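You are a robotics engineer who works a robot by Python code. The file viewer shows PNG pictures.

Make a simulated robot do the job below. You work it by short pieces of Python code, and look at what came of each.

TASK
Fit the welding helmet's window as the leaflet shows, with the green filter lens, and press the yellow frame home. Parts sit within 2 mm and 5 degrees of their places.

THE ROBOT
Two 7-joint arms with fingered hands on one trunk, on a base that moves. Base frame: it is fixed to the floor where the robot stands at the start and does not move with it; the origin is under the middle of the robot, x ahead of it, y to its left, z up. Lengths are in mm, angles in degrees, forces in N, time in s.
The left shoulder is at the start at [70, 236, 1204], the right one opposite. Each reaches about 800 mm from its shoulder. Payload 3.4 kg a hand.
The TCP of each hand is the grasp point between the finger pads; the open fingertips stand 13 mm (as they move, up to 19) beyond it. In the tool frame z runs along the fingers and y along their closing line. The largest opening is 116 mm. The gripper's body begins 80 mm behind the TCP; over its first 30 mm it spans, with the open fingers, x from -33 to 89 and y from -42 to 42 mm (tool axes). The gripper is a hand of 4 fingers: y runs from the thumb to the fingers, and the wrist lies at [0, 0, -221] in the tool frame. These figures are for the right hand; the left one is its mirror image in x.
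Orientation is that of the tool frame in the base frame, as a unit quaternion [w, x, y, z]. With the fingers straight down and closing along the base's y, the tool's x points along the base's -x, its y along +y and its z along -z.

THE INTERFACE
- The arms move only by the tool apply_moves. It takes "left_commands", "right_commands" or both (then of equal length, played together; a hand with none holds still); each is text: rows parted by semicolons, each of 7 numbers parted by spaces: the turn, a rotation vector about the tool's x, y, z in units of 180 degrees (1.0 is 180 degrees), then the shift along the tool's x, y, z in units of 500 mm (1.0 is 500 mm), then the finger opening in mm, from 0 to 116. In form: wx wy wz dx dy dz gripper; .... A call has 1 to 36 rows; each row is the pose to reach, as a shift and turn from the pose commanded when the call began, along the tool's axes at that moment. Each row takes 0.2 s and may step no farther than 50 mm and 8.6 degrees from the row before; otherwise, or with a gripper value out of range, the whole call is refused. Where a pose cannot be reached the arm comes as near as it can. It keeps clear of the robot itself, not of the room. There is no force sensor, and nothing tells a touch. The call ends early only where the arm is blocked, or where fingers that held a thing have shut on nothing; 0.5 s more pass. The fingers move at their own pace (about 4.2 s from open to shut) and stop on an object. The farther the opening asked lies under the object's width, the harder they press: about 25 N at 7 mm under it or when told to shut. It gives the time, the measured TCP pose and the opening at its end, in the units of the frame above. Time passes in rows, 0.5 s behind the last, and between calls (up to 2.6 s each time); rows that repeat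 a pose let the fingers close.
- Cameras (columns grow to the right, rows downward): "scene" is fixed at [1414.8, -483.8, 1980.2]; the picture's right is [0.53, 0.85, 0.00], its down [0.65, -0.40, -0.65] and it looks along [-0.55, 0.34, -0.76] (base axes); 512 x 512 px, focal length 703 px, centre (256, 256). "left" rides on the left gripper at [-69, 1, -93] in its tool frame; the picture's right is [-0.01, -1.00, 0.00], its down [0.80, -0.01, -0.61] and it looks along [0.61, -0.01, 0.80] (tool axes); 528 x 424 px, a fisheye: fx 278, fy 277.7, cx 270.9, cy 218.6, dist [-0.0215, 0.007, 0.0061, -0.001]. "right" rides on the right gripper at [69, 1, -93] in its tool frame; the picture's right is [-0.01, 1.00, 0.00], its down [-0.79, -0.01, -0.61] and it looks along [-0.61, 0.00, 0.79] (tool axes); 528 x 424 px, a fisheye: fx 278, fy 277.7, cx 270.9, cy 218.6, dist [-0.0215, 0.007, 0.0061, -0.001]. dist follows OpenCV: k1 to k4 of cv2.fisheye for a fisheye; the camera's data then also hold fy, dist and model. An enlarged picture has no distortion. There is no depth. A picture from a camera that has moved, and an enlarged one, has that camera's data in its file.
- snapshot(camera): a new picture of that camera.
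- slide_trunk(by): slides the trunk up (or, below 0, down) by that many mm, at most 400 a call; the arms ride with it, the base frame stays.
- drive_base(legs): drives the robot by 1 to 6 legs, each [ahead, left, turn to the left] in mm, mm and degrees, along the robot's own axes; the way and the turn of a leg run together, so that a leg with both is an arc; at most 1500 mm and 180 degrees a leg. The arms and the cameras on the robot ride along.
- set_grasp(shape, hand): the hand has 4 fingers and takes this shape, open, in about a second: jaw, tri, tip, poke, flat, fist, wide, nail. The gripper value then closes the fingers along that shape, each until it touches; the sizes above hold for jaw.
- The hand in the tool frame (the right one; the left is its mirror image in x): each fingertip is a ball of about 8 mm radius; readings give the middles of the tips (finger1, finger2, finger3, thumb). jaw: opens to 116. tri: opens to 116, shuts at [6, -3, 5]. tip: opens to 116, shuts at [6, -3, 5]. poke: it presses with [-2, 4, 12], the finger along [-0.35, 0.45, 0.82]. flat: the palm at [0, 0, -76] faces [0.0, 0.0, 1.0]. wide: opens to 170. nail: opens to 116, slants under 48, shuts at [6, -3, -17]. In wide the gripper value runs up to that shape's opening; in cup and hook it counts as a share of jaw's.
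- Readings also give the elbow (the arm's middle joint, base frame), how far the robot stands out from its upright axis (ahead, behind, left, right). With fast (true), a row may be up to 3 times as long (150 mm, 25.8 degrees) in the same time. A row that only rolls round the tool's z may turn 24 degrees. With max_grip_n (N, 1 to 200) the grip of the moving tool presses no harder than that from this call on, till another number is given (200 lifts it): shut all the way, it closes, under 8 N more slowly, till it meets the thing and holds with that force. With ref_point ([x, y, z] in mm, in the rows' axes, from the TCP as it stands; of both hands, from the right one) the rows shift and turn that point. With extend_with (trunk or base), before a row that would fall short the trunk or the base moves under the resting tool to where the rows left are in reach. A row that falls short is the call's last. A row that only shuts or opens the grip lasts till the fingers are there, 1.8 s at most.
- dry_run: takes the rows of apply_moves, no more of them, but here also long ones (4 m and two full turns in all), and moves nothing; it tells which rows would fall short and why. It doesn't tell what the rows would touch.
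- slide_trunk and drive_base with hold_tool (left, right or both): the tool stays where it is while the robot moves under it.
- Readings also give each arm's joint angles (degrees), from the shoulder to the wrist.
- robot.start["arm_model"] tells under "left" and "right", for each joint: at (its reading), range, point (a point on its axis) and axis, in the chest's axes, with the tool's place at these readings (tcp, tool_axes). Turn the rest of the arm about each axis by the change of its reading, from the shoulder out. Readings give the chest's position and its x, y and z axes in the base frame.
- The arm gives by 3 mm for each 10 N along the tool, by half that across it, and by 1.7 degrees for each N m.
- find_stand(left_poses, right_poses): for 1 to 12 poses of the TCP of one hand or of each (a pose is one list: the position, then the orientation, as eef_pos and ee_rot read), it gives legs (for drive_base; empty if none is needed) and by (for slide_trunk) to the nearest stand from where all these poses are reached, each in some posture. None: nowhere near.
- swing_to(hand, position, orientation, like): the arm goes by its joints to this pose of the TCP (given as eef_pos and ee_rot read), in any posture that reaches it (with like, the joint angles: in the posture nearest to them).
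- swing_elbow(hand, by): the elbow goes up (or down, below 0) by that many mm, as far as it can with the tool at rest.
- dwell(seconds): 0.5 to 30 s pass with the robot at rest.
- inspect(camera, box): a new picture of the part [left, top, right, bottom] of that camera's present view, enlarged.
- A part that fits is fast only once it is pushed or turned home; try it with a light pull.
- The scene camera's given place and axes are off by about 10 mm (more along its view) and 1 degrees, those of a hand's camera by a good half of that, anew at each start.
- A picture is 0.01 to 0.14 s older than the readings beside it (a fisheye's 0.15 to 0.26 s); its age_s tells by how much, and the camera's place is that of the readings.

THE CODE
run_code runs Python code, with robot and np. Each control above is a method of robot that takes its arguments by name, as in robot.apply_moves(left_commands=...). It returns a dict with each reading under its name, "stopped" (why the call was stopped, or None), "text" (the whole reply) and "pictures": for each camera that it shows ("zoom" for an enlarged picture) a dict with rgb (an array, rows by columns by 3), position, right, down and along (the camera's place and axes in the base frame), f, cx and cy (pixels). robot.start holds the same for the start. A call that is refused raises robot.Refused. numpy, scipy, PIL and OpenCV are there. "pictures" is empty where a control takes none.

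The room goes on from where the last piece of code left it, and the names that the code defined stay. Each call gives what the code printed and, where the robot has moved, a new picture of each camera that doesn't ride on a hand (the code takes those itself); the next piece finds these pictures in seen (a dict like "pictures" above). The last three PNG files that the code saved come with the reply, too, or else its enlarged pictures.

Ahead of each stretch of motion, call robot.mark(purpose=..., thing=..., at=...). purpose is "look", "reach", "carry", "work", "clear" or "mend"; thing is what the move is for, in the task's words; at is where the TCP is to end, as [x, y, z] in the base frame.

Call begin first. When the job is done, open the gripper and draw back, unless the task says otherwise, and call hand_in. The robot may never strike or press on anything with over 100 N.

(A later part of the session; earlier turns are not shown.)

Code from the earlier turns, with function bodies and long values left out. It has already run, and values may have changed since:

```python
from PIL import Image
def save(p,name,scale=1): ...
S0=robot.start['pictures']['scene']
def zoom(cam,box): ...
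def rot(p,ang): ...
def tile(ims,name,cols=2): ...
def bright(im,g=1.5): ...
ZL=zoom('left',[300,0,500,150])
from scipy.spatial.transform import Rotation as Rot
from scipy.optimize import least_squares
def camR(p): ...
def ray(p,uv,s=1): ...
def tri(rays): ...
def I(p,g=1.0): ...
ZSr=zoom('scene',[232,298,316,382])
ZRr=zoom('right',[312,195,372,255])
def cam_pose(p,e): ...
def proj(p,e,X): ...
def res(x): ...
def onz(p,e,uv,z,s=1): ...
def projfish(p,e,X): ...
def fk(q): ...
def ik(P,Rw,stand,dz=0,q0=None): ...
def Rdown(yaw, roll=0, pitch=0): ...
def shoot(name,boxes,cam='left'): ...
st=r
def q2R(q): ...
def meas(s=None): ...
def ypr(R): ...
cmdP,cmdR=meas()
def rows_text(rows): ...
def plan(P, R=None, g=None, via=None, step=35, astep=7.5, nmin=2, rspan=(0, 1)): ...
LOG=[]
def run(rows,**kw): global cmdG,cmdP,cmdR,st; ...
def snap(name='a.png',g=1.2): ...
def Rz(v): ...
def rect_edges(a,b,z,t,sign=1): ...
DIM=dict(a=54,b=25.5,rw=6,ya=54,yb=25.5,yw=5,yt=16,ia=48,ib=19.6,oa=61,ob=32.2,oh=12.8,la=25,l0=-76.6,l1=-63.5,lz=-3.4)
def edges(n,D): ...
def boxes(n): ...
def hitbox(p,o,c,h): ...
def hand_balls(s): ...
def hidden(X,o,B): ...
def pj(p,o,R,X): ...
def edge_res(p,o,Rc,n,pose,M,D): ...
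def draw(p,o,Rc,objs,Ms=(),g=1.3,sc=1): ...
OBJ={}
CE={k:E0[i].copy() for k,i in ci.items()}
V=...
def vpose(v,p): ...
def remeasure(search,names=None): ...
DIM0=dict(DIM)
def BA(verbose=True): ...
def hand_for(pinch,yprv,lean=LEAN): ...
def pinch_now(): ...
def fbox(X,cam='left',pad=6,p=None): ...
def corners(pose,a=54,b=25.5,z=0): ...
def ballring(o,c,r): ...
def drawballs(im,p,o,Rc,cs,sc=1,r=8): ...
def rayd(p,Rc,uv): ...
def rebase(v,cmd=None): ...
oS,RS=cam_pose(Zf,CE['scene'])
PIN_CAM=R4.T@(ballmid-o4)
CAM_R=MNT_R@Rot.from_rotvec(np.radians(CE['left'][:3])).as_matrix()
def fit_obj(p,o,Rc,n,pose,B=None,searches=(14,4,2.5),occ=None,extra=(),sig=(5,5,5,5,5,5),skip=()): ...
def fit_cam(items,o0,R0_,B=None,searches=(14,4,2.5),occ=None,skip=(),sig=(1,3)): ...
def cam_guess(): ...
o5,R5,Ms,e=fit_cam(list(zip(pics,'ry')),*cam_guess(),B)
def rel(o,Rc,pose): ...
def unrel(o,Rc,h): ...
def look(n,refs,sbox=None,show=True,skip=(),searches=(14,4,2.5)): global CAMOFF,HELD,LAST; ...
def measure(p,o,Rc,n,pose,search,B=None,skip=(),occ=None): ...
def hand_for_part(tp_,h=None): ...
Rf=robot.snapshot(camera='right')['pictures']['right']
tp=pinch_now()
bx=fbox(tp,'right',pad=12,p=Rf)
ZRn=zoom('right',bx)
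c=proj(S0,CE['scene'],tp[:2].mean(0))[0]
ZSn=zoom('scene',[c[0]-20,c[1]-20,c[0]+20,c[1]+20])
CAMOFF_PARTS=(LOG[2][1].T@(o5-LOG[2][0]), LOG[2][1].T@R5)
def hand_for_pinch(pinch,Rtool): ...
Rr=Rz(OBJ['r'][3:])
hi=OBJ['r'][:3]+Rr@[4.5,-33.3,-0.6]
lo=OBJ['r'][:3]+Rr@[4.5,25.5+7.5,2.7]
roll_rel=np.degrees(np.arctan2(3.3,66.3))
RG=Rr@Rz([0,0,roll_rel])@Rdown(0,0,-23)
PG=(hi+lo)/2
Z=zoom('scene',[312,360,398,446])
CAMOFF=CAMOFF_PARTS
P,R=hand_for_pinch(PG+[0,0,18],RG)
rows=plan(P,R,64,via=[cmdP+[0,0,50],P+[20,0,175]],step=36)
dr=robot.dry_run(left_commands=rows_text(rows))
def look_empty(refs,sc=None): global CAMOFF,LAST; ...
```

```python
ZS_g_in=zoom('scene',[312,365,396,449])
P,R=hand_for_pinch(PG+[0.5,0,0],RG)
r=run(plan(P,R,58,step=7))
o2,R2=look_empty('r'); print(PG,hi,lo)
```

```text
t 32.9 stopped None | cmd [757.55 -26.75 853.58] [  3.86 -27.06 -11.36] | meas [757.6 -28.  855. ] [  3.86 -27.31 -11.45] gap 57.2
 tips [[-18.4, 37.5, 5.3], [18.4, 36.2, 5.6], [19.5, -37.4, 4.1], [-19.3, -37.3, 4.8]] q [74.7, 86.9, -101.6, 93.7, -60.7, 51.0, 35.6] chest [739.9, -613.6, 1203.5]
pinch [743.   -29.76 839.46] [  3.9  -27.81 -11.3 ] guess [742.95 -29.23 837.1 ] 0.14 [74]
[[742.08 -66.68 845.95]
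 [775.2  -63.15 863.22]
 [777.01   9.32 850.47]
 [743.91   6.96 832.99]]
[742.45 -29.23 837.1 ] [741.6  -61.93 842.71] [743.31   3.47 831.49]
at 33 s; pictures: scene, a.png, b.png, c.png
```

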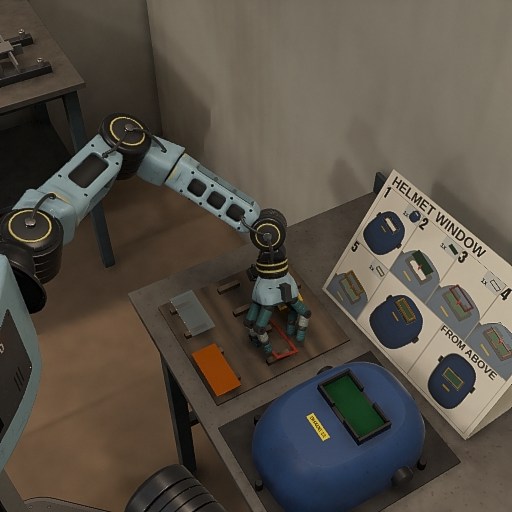

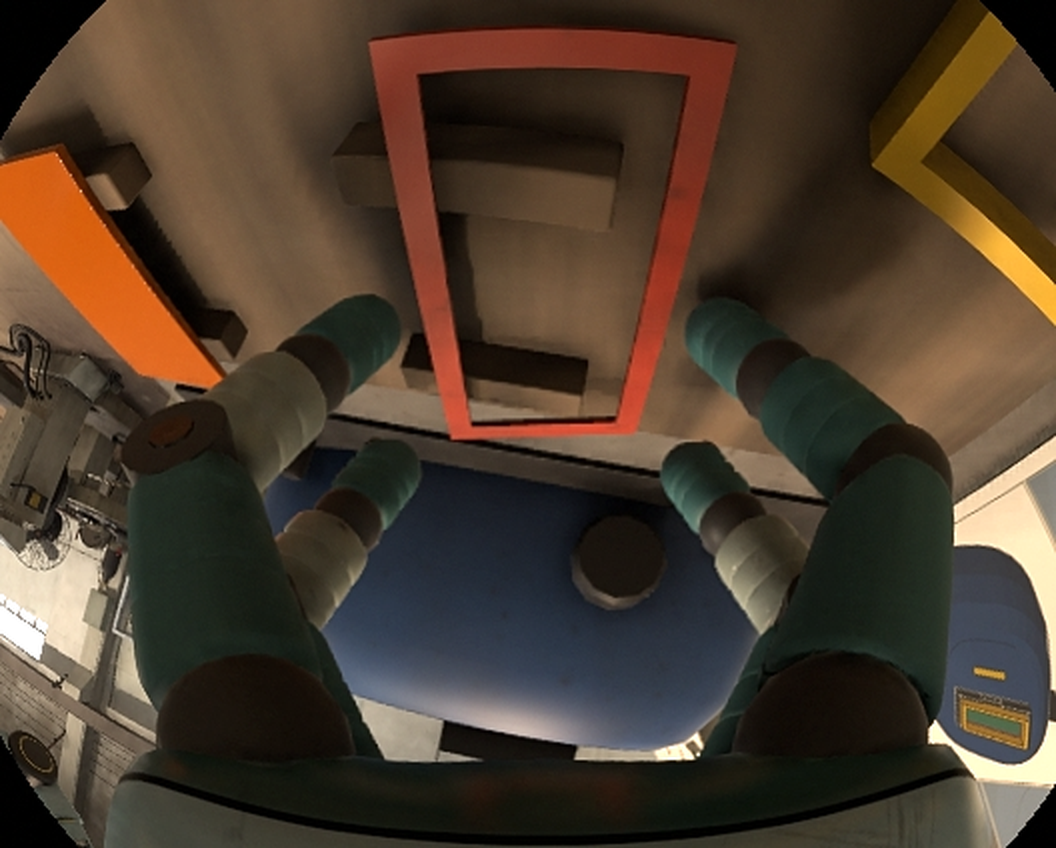

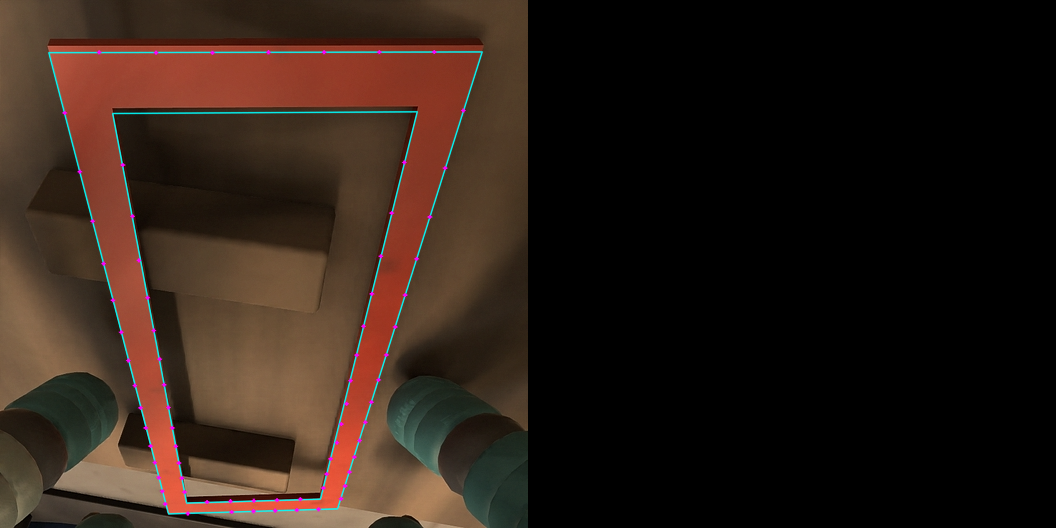

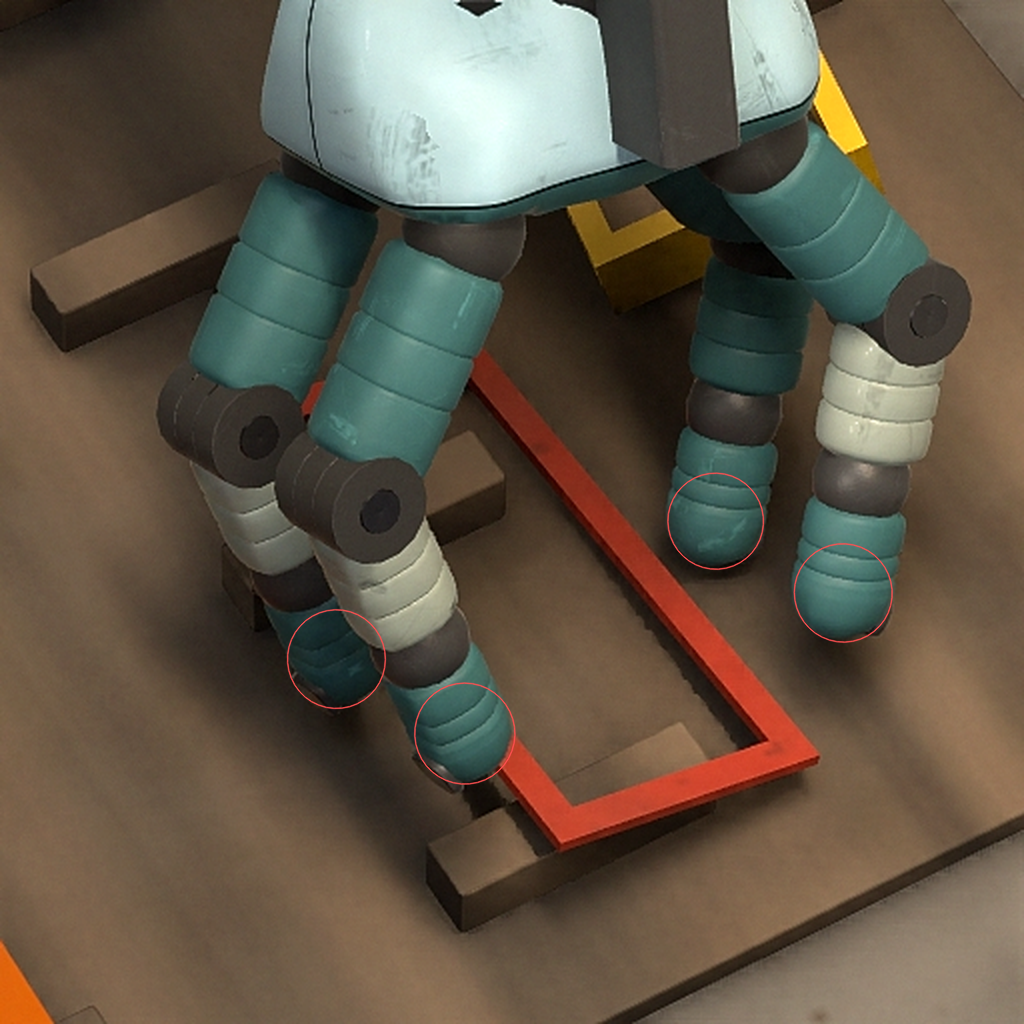

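```python
_measure=measure
SKIP={'r':(2,)}
def measure(p,o,Rc,n,pose,search,B=None,skip=(),occ=None):
    if np.linalg.norm(o-pose[:3])<250: skip=tuple(skip)+SKIP.get(n,())
    return _measure(p,o,Rc,n,pose,search,B,skip,occ)
o2,R2=look_empty('r')
Rt=R2@CAM_R.T; pc=o2+R2@PIN_CAM
for y in (33,-33): print(Rr.T@(pc+Rt@[0,y,0]-OBJ['r'][:3]))
```

```text
pinch [743.57 -29.8  839.39] [  3.83 -27.63 -11.19] guess [743.   -29.76 839.46] 0.09 [71]
[[742.66 -66.73 845.84]
 [775.84 -63.23 863.  ]
 [777.63   9.25 850.34]
 [744.48   6.94 832.97]]
[  5.87 -34.13   1.52]
[ 5.76 31.8   4.61]
at 33 s; pictures: a.png, b.png, c.png
```

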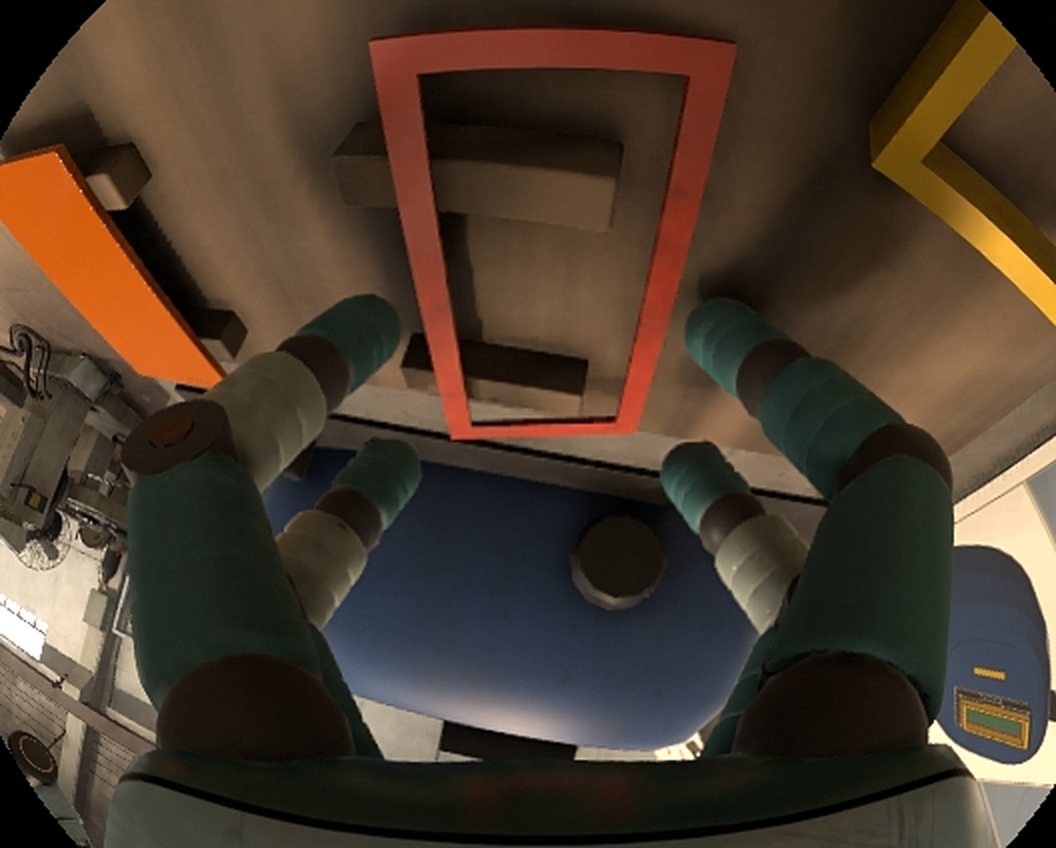

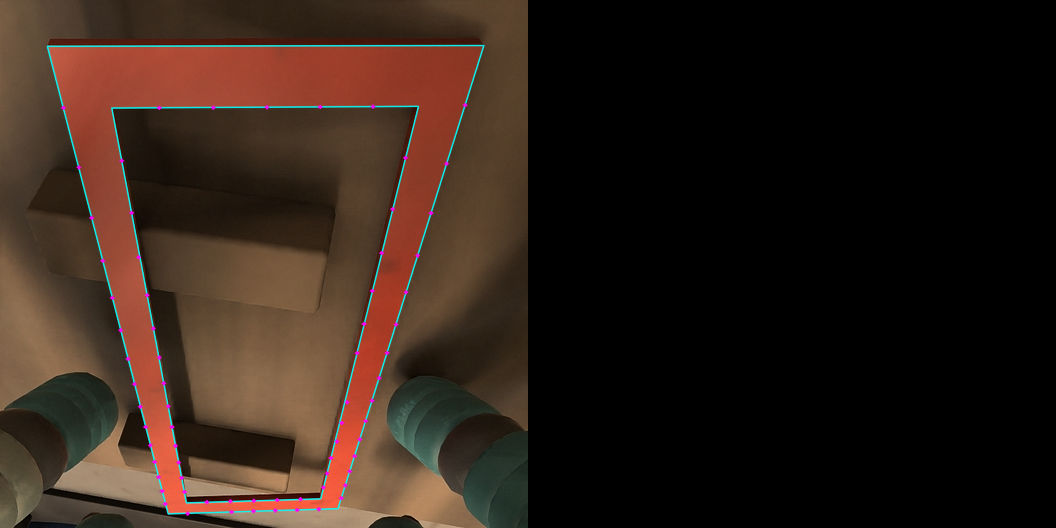

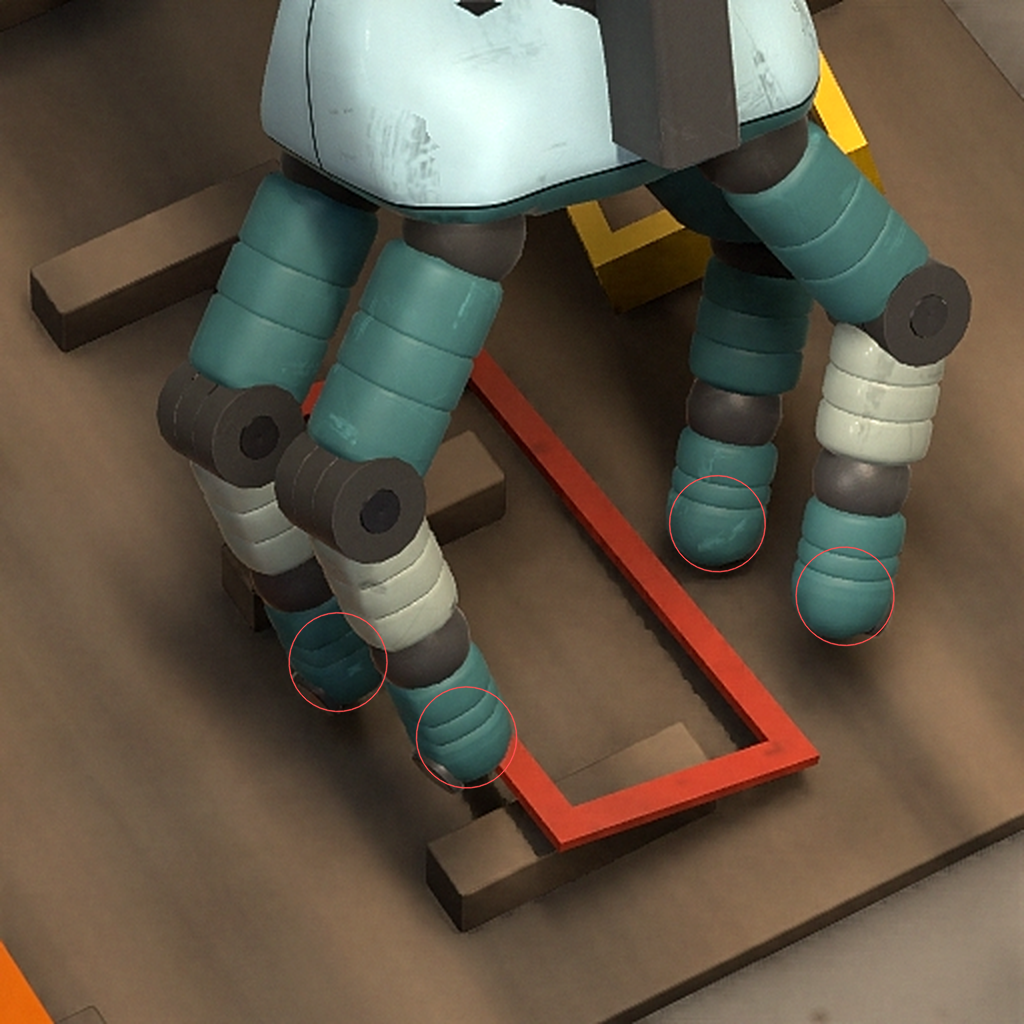

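```python
piv=pc+Rt@[0,-35,0]; dR=Rot.from_rotvec(Rr[:,0]*np.radians(1.7)).as_matrix()
P=piv+dR@(cmdP-piv)+[0,-1.2,-0.9]; R=dR@cmdR
rows=plan(P,R,54,nmin=2); rows+=[(P,R,45)]*2
r=run(rows)
o,Rc=cam_guess(); HELD=rel(o,Rc,OBJ['r']+[0,-2,0.5,0,0,0])
g2,g3=look('r','oy',searches=(20,6,2.5))
def tips_in_part(g):
    Rt=LAST['R']@CAM_R.T; pc=LAST['o']+LAST['R']@PIN_CAM
    for i in (0,3): 
        X=pc+Rt@[0,st['left_fingertips'][i][1],0]; print('tip',i,X,Rz(g[3:]).T@(X-g[:3]))
tips_in_part(g2)
```

```text
t 34.8 stopped stopped in row 4 (left hand): the held thing left the tool; the commanded pose is now the measured one | cmd [757.62 -28.5  851.75] [  3.14 -27.18  -9.46] | meas [755.9 -30.9 852. ] [  3.   -27.16  -9.46] gap 41.9
 tips [[-18.9, 29.7, 4.8], [19.1, 28.3, 4.8], [19.4, -28.3, 3.9], [-17.0, -28.2, 4.8]] q [74.5, 87.5, -101.7, 95.6, -63.2, 49.2, 37.2] chest [740.2, -614.6, 1203.8]
t: 34.8
left_eef_pos: [755.9, -30.9, 852.0]
left_ee_rot: [0.074, 0.969, 0.006, 0.236]
left_finger_gap: 41.9
left_shape: tip
left_fingertips: [[-18.9, 29.7, 4.8], [19.1, 28.3, 4.8], [19.4, -28.3, 3.9], [-17.0, -28.2, 4.8]]
left_joint angles: [74.5, 87.5, -101.7, 95.6, -63.2, 49.2, 37.2]
left_elbow: [453.6, -182.5, 1185.5]
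right_eef_pos: [1189.4, -424.3, 1192.7]
right_ee_rot: [0.0, -0.384, 0.923, 0.0]
right_finger_gap: 116.1
right_shape: jaw
right_fingertips: [[18.8, 66.1, 4.6], [-19.0, 66.1, 5.0], [-18.9, -65.8, 4.8], [18.9, -66.1, 5.2]]
right_joint angles: [107.0, 41.2, -74.3, 93.0, 105.6, -115.6, -32.9]
right_elbow: [1216.2, -694.8, 1274.9]
left joints allow a turn about the tool's z of: [210.0, -130.0]
trunk travel left (down, up): [-710.0, 230.0]
robot x, y, heading: [737.3, -614.9, 45.3]
stands out: [503.0, 263.0, 574.0, 467.0]
chest position: [740.2, -614.6, 1203.8]
chest axes: [[0.705, 0.7092, -0.0015], [-0.7092, 0.705, -0.0002], [0.0009, 0.0012, 1.0]]
stopped in row 4 (left hand): the held thing left the tool; the commanded pose is now the measured one
in-hand change [-2.39 -1.99  2.25  1.07  3.21  7.43] 0.32 18
pinch [743.82 -30.51 834.4 ] [  2.55 -26.89  -9.93] guess [743.66 -31.16 837.47] 0.24 [23, 25]
part [735.82 -32.48 835.48  -0.41  -0.84  -5.8 ]
part, both cameras [733.95 -31.96 835.68   0.67  -1.84  -6.46] 0.53 9
tip 0 [742.81 -59.84 838.96] [  7.23 -27.51   0.6 ]
tip 3 [744.78  -2.66 830.06] [ 8.66 30.29 -2.5 ]
at 35 s; pictures: scene, a.png, b.png, c.png
```

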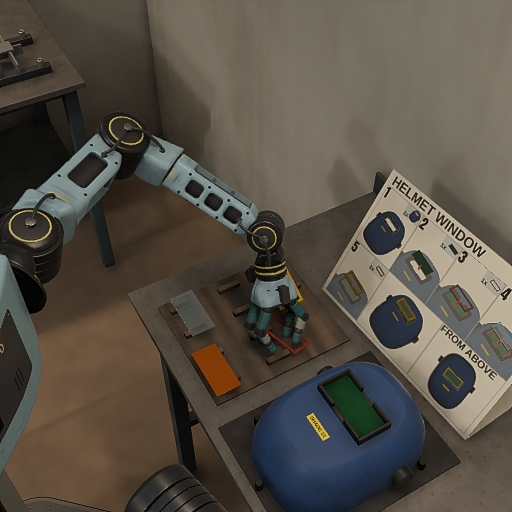

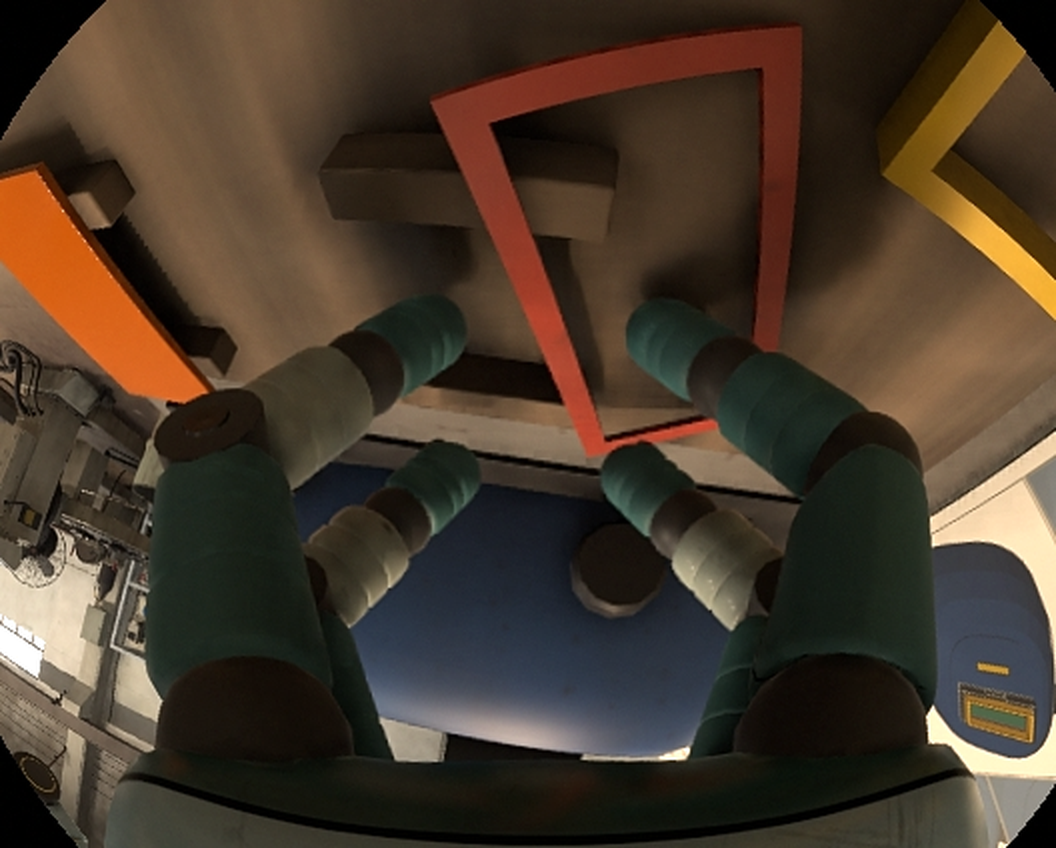

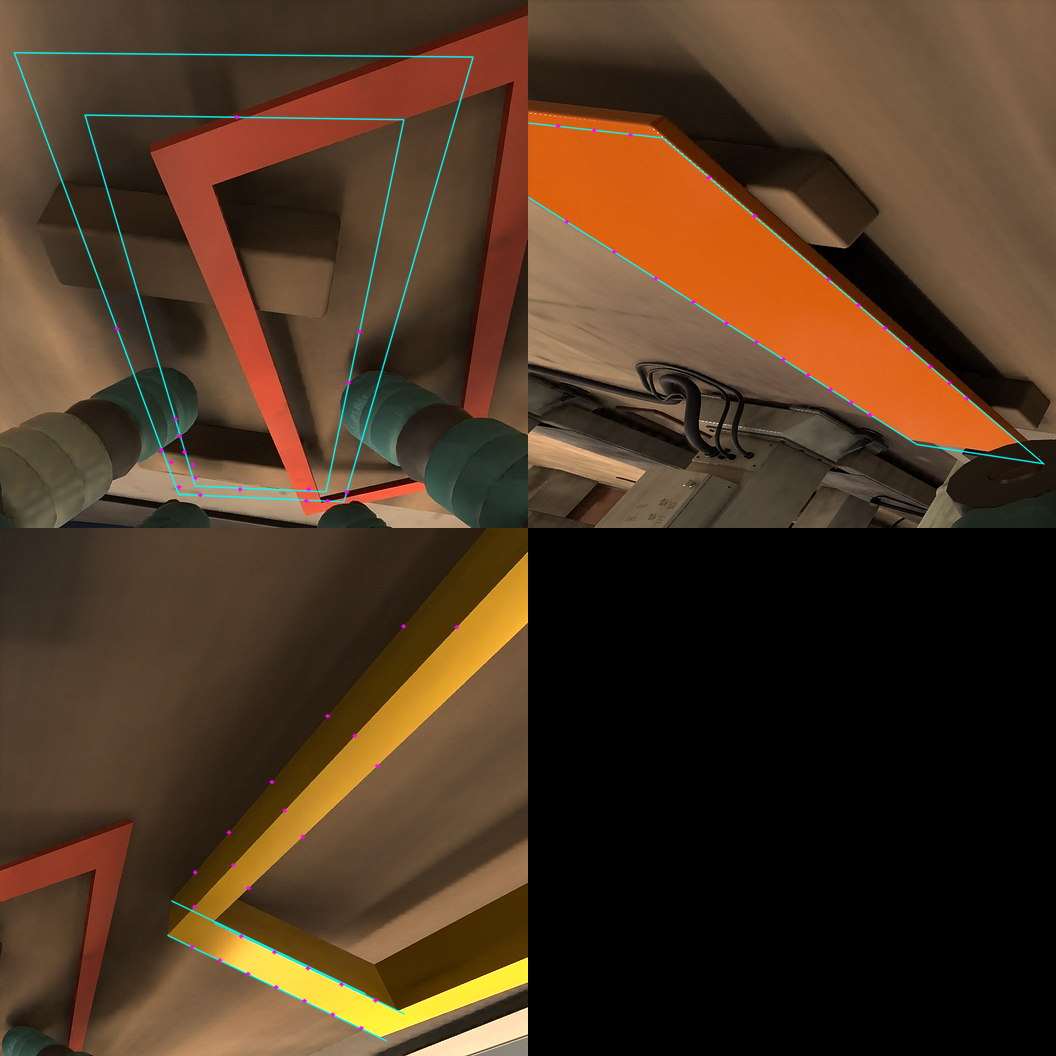

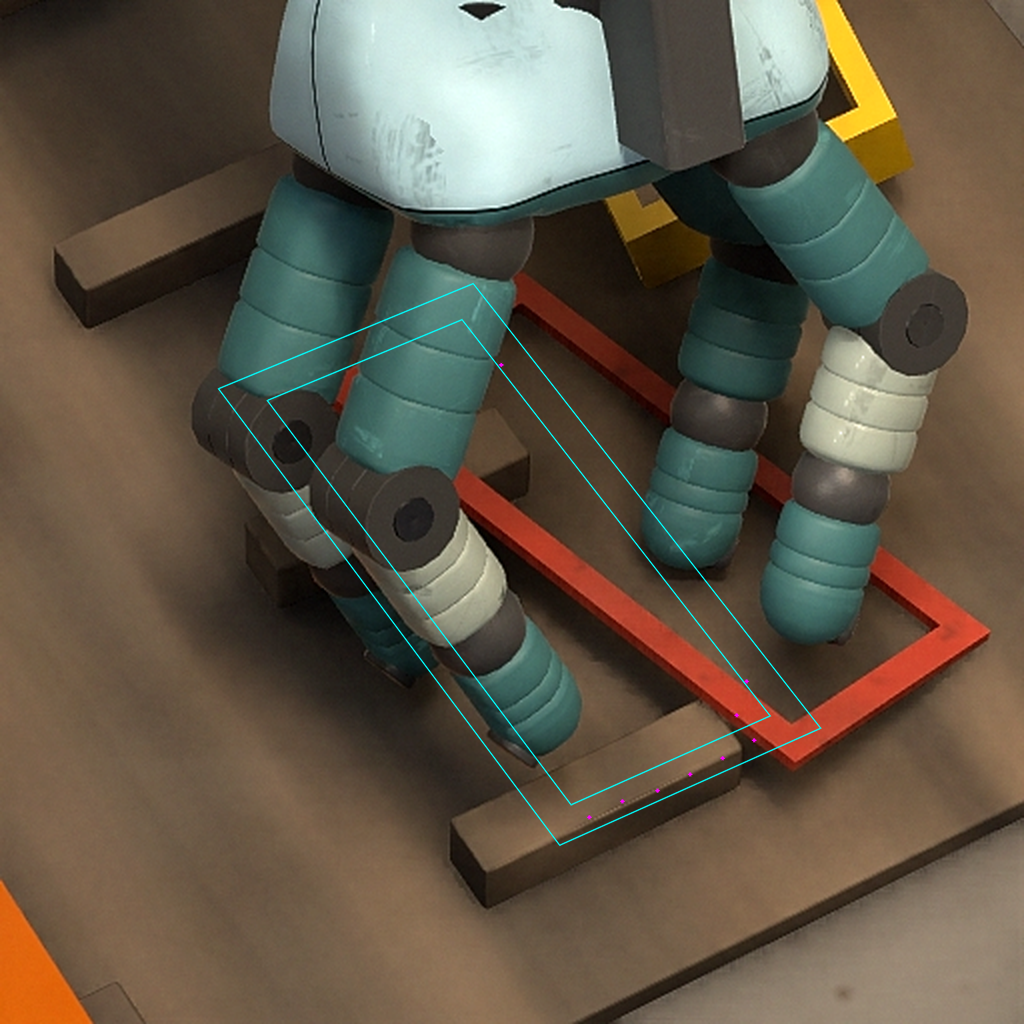

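```python
cmdP,cmdR=meas()
Z=LAST['Z']; F=robot.snapshot(camera='left')['pictures']['left']; B=hand_balls(st)
SKIP['o']=(2,)
o6,R6,Ms,e=fit_cam(list(zip(LAST['pics'],'oy')),LAST['o']+[0,0,1],LAST['R'],B,searches=(10,4,2.5)); print(o6+R6@PIN_CAM,ypr(R6@CAM_R.T),e)
def f(x):
    C=corners(x)
    return np.r_[(projfish(dict(F,position=o6,right=R6[:,0],down=R6[:,1],along=R6[:,2]),np.zeros(6),C[[0,1,2]])[0]*2-[(432,103),(802,29),(588,456)]).ravel(),(pj(Z,oS,RS,C[[2,3,1]])*2-[(793,762),(989,631),(523,273)]).ravel()]
s=least_squares(f,OBJ['r']+[0,25,-3,15,4,0]); print(s.x,s.fun)
ph=zoom('left',fbox(corners(s.x),p=F))
gr,Mg,e=fit_obj(Z,oS,RS,'r',s.x,B,searches=(6,2.5),extra=[(ph,o6,R6,B,None)]); print(gr,e); print(corners(gr,z=-2))
print('yellow bottom',corners(OBJ['y'],z=-16)[:,2],'old gasket bottom',corners(OBJ['r'],z=-2)[:,2])
t=np.array(st['left_fingertips']); Rt=R6@CAM_R.T; cs=[o6+R6@PIN_CAM+Rt@[t[i,0]+19,t[i,1],0] for i in range(4)]; print(np.array(cs))
pt=zoom('left',[300,130,370,200])
tile([draw(ph,o6,R6,[('r',gr)],Mg[1:]),drawballs(I(pt,2),pt,o6,R6,cs)],'a.png')
c=proj(S0,CE['scene'],cs[3])[0]; Zt=zoom('scene',[c[0]-15,c[1]-15,c[0]+15,c[1]+15]); 
tile([drawballs(I(Zt,2.4),Zt,oS,RS,cs),draw(Z,oS,RS,[('r',gr)],Mg[:1],1.9)],'b.png')
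```

```text
[743.95 -30.4  834.46] [  2.66 -26.9   -9.93] 0.14
[737.87  -6.58 831.56  13.97  -0.56 -14.48] [ 0.07 -1.28  2.58 -0.83  2.65  6.09 -0.46  3.75  0.65  1.09 -3.73 -0.32]
[737.65  -6.69 831.56  13.91  -0.46 -17.26] 0.31
[[691.18 -43.9  836.78]
 [679.59   3.41 821.65]
 [796.01 -17.94 837.65]
 [784.42  29.37 822.52]]
yellow bottom [823.27 836.69 823.39 836.81] old gasket bottom [834.67 823.57 843.86 832.76]
[[743.08 -59.73 839.07]
 [776.98 -56.77 856.05]
 [779.06  -0.86 847.48]
 [746.63  -2.47 831.03]]
at 35 s; pictures: a.png, b.png
```

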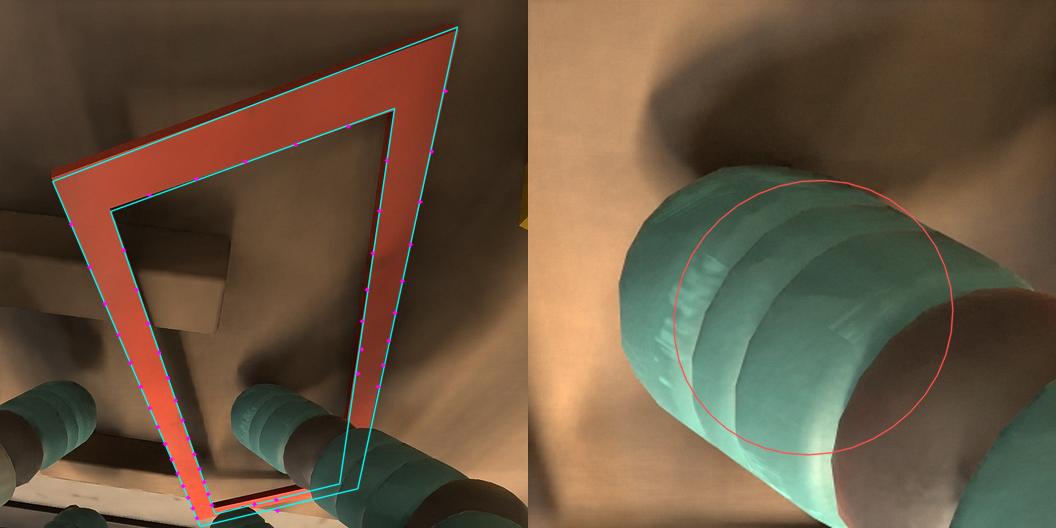

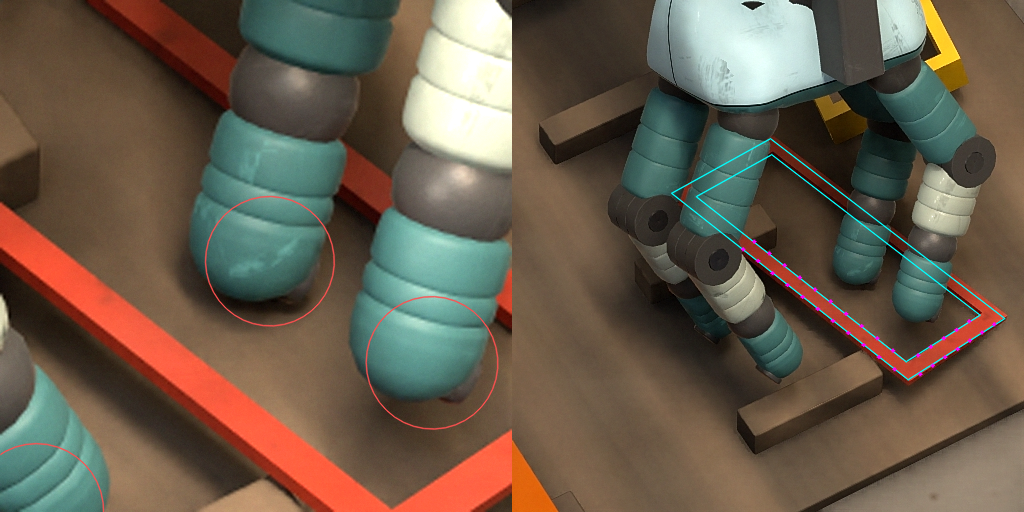

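```python
zt=835.2
for nm,uvs in (('near',[(203,437),(240,485),(493,367),(456,319)]),('far',[(413,745),(452,795),(672,618)])):
    print(nm,np.array([onz(ZSr,CE['scene'],uv,zt,2) for uv in uvs]))
_edges=edges
DIM.update(ka=6,kb=25); DIM0.update(ka=6,kb=25)
def edges(n,D):
    if n in 'km': return rect_edges(D['ka'],D['kb'],0,12)
    return _edges(n,D)
A=np.array([onz(ZSr,CE['scene'],uv,zt,2) for uv in [(203,437),(493,367),(452,795),(672,618)]])
OBJ['k']=np.r_[A[:2].mean(0),-1.9,0,0]; OBJ['m']=np.r_[A[2:].mean(0),-1.9,0,0]
for n in 'km':
    ex=[(V[k]['items'][2][0],*vpose(V[k],V[k]['items'][2][0]),None,None) for k in ('p3','p4')]+[(ZRr,*vpose(V['R0'],ZRr),None,None),(ZL,*vpose(V['L0'],ZL),None,None)]
    OBJ[n],Mk,e=fit_obj(ZSr,oS,RS,n,OBJ[n],searches=(5,2.5),extra=ex,sig=(3,3,3,.3,.02,.02)); print(OBJ[n],e)
def fit_scene_gasket(Z,x0,B):
    x=np.array(x0,float)
    for s_ in (5,3,2):
        M=measure(Z,oS,RS,'r',x,s_,B)
        f=lambda x: np.r_[edge_res(Z,oS,RS,'r',x,M,DIM),np.repeat(corners(x,z=-2)[[1,3],2]-823.3,10)]
        s=least_squares(f,x,loss='soft_l1',f_scale=.5); x=s.x
    return x,M,np.median(abs(s.fun))
gr,M,e=fit_scene_gasket(Z,[737.9,-6.6,831.7,14,0,-15],B*[1,1,1,.85]); print(gr,e,len(M)); print(corners(gr,48,19.5,-2))
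OBJ['r_old']=OBJ['r']; OBJ['r']=gr
pk=zoom('left',fbox(corners(OBJ['k'],6,25),p=F,pad=12))
o6,R6,Ms,e=fit_cam([(ph,'r'),(pk,'k'),(LAST['pics'][1],'y'),(LAST['pics'][0],'o')],o6+[0,0,1.5],R6,B,searches=(20,8,3)); print(o6+R6@PIN_CAM,ypr(R6@CAM_R.T),e)
Rt=R6@CAM_R.T; cs=[o6+R6@PIN_CAM+Rt@[0 if i in (0,3) else 37.5,np.sign(t[i,1])*26,0] for i in range(4)]; print(np.array(cs))
tile([draw(ph,o6,R6,[('r',gr),('k',OBJ['k']),('m',OBJ['m'])],Ms[:1]),drawballs(I(pt,2),pt,o6,R6,cs),drawballs(I(Zt,2.4),Zt,oS,RS,cs),draw(Z,oS,RS,[('r',gr),('k',OBJ['k']),('m',OBJ['m'])],[M],1.9)],'a.png')
print(robot.dry_run(left_commands='0 0 0 0 0 0 45')['text'])
```

```text
near [[706.37 -66.97 835.2 ]
 [717.64 -66.78 835.2 ]
 [719.23 -19.15 835.2 ]
 [707.84 -19.12 835.2 ]]
far [[774.69 -69.51 835.2 ]
 [785.82 -69.25 835.2 ]
 [775.93 -21.29 835.2 ]]
[712.67 -43.9  834.85  -1.98   0.     0.  ] 0.32
[780.55 -46.13 835.04  -2.15   0.     0.  ] 0.25
[737.69  -6.07 831.88  14.12  -0.02 -15.1 ] 0.16333374019702407 47
[[695.86 -36.54 835.01]
 [686.68  -0.03 824.85]
 [788.96 -13.13 835.04]
 [779.78  23.39 824.88]]
[744.79 -29.61 834.44] [  3.23 -27.02 -10.11] 0.31
[[744.16 -55.28 838.5 ]
 [777.52 -53.39 855.54]
 [778.77  -2.05 847.41]
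 [745.41  -3.93 830.37]]
every row is in reach
left fingertips at the last pose, as now bent (base frame): [[741.0, -60.0, 844.0], [775.0, -57.0, 861.0], [776.0, 0.0, 853.0], [744.0, -2.0, 835.0]]
at 35 s; pictures: scene, a.png
```

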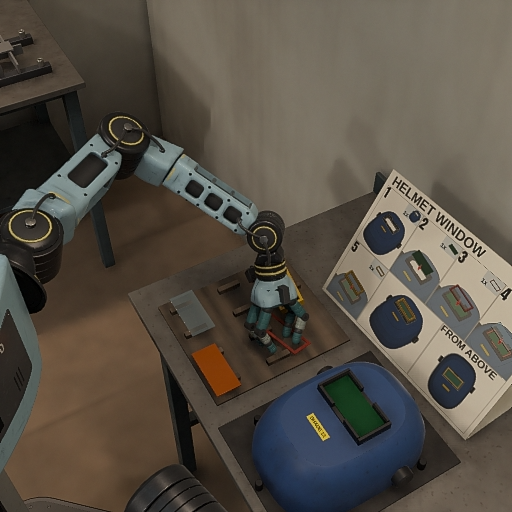

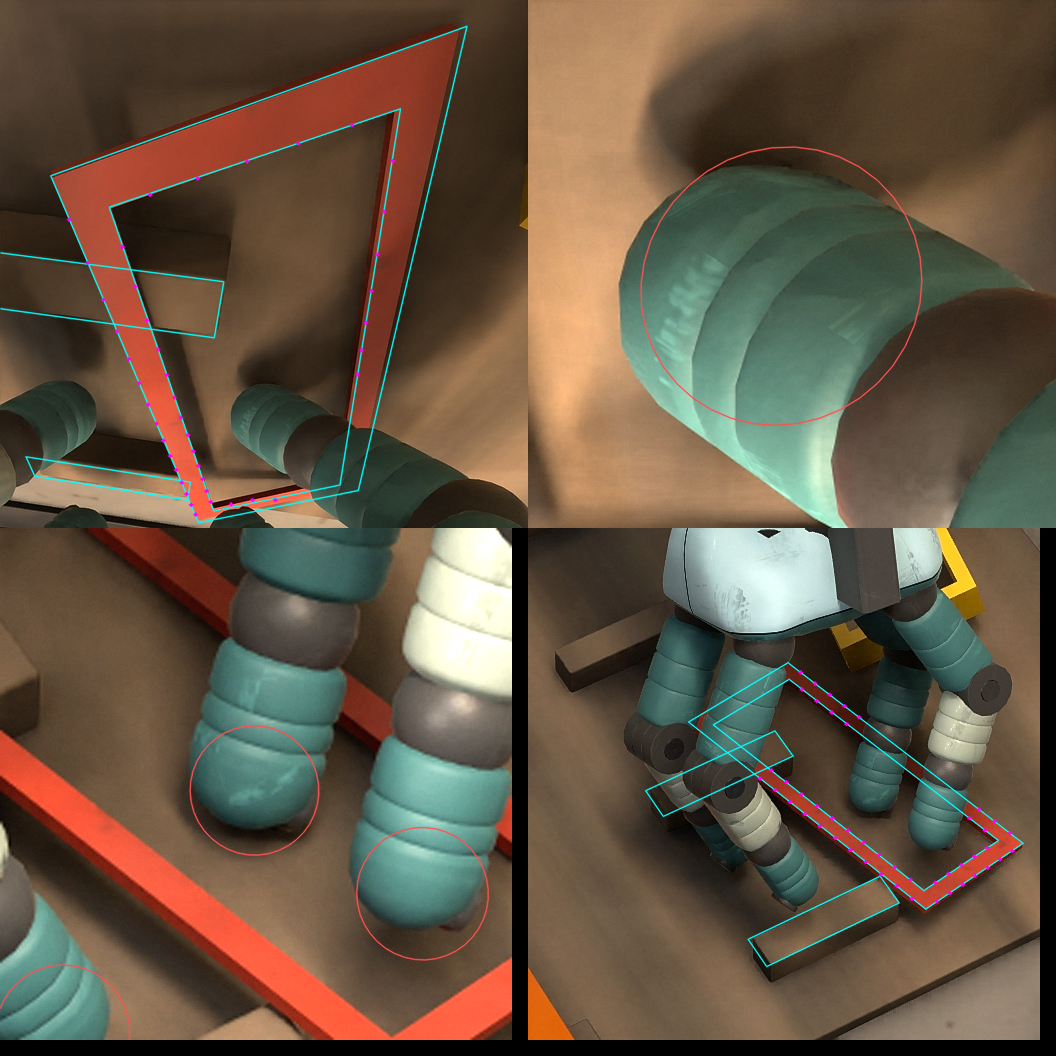

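```python
def f(x):
    o=o6+R6@x[3:]; Rc=R6@Rot.from_rotvec(np.radians(x[:3])).as_matrix()
    X=np.r_[corners(gr)[[0,1,2]],corners(gr,48,19.5)[[0,1]],corners(OBJ['y'])[[2]],corners(OBJ['o'])[[1]]]
    return (projfish(dict(F,position=o,right=Rc[:,0],down=Rc[:,1],along=Rc[:,2]),np.zeros(6),X)[0]*2-[(432,103),(802,29),(588,456),(492,122),(762,69),(886,176),(37,168)]).ravel()
s=least_squares(f,np.zeros(6)); print(s.x,s.fun); o7=o6+R6@s.x[3:]; R7=R6@Rot.from_rotvec(np.radians(s.x[:3])).as_matrix()
o7,R7,Ms,e=fit_cam([(ph,'r'),(pk,'k'),(LAST['pics'][1],'y')],o7,R7,B,searches=(5,3,2)); print(o7+R7@PIN_CAM,ypr(R7@CAM_R.T),e,[len(M) for M in Ms])
Rt=R7@CAM_R.T
# triangulate the thumb and the finger beside it
pt2=zoom('left',[295,210,355,270])
sil={3:(pt,[(92,285),(103,238),(135,197),(180,172),(225,165),(96,345)],[(191,235),(200,270),(222,293),(250,301),(282,295)])}
for i,(p_,sh,ss) in sil.items():
    f=lambda x: np.r_[np.linalg.norm(np.cross(x[:3]-o7,rayd(p_,R7,sh)),axis=1)-8,np.linalg.norm(np.cross(x[:3]-oS,rayd(Zt,RS,ss)),axis=1)-8]
    s=least_squares(f,cs[i]); print(i,s.x,Rt.T@(s.x-(o7+R7@PIN_CAM)),s.fun)
cs=[o7+R7@PIN_CAM+Rt@[0 if i in (0,3) else 37.5,np.sign(t[i,1])*25,0] for i in range(4)]; print(np.array(cs))
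tile([drawballs(draw(ph,o7,R7,[('r',gr),('k',OBJ['k']),('m',OBJ['m'])],Ms[:1]),ph,o7,R7,cs),drawballs(I(pt2,2),pt2,o7,R7,cs),drawballs(I(Zt,2.4),Zt,oS,RS,cs),drawballs(I(Z,2),Z,oS,RS,cs)],'a.png')
```

```text
[-0.42 -0.04 -0.02 -0.12 -0.15 -1.34] [ 0.05 -0.95  3.88 -0.68  1.44  1.02 -2.11  1.63  5.09 -0.02 -7.79 -1.22 -0.16  0.35]
[744.85 -29.44 834.54] [  2.99 -27.58  -8.77] 0.27 [45, 3, 26]
3 [743.73  -4.4  833.67] [ -0.24 -24.9   -2.98] [ 0.66  0.92  0.81  0.45  0.01  0.53 -1.3  -1.24 -0.76 -0.34  0.28]
[[744.38 -54.21 837.92]
 [777.57 -52.47 855.28]
 [778.52  -2.94 848.52]
 [745.33  -4.68 831.16]]
at 35 s; pictures: a.png
```

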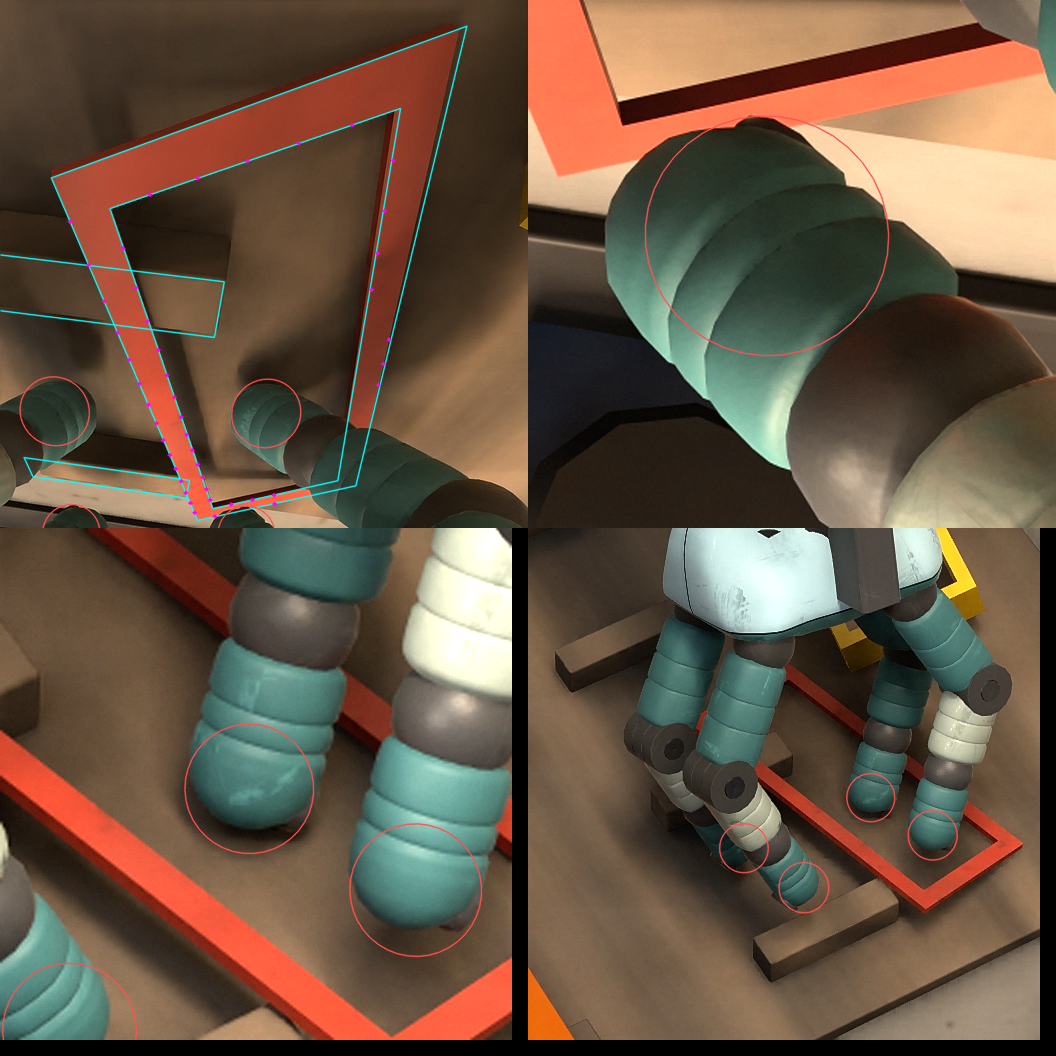

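```python
ims=[]
for n,bx in (('c',[151,271,235,355]),('o',[174,328,258,412]),('y',[240,244,324,328]),('h',[312,365,396,449]),('m',[232,298,316,382])):
    Zc=zoom('scene',bx); g_,M_,e=fit_obj(Zc,oS,RS,n,OBJ[n],B,searches=(12,4,2),sig=(5,5,.02,3,.02,.02)); print(n,g_-OBJ[n],e,len(M_[0]))
    ims.append(draw(Zc,oS,RS,[(n,OBJ[n])],M_,1.8))
tile(ims,'a.png',3)
pw=zoom('left',[150,0,420,250]); draw(pw,o7,R7,[('r',gr),('k',OBJ['k']),('m',OBJ['m'])],[],2,2).save('b.png'); print({k:v for k,v in pw.items() if k!='rgb'})
```

```text
c [-0.08 -0.03  0.   -0.01 -0.01  0.01] 0.19 44
o [0.   0.01 0.   0.01 0.   0.  ] 0.1 44
y [-0.04  0.66  0.    0.65  0.    0.  ] 0.13 23
h [-0.01  0.   -0.   -0.01 -0.01  0.  ] 0.16 50
m [ 0.25  1.62 -0.    0.32 -0.    0.  ] 0.14 13
{'position': array([652.2, -20.1, 903.2]), 'right': array([ 0.01,  0.99, -0.15]), 'down': array([0.43, 0.13, 0.89]), 'along': array([ 0.9 , -0.08, -0.42]), 'f': 369.9, 'cx': 229.1, 'cy': 459.5, 'age_s': 0.211}
at 35 s; pictures: a.png, b.png
```

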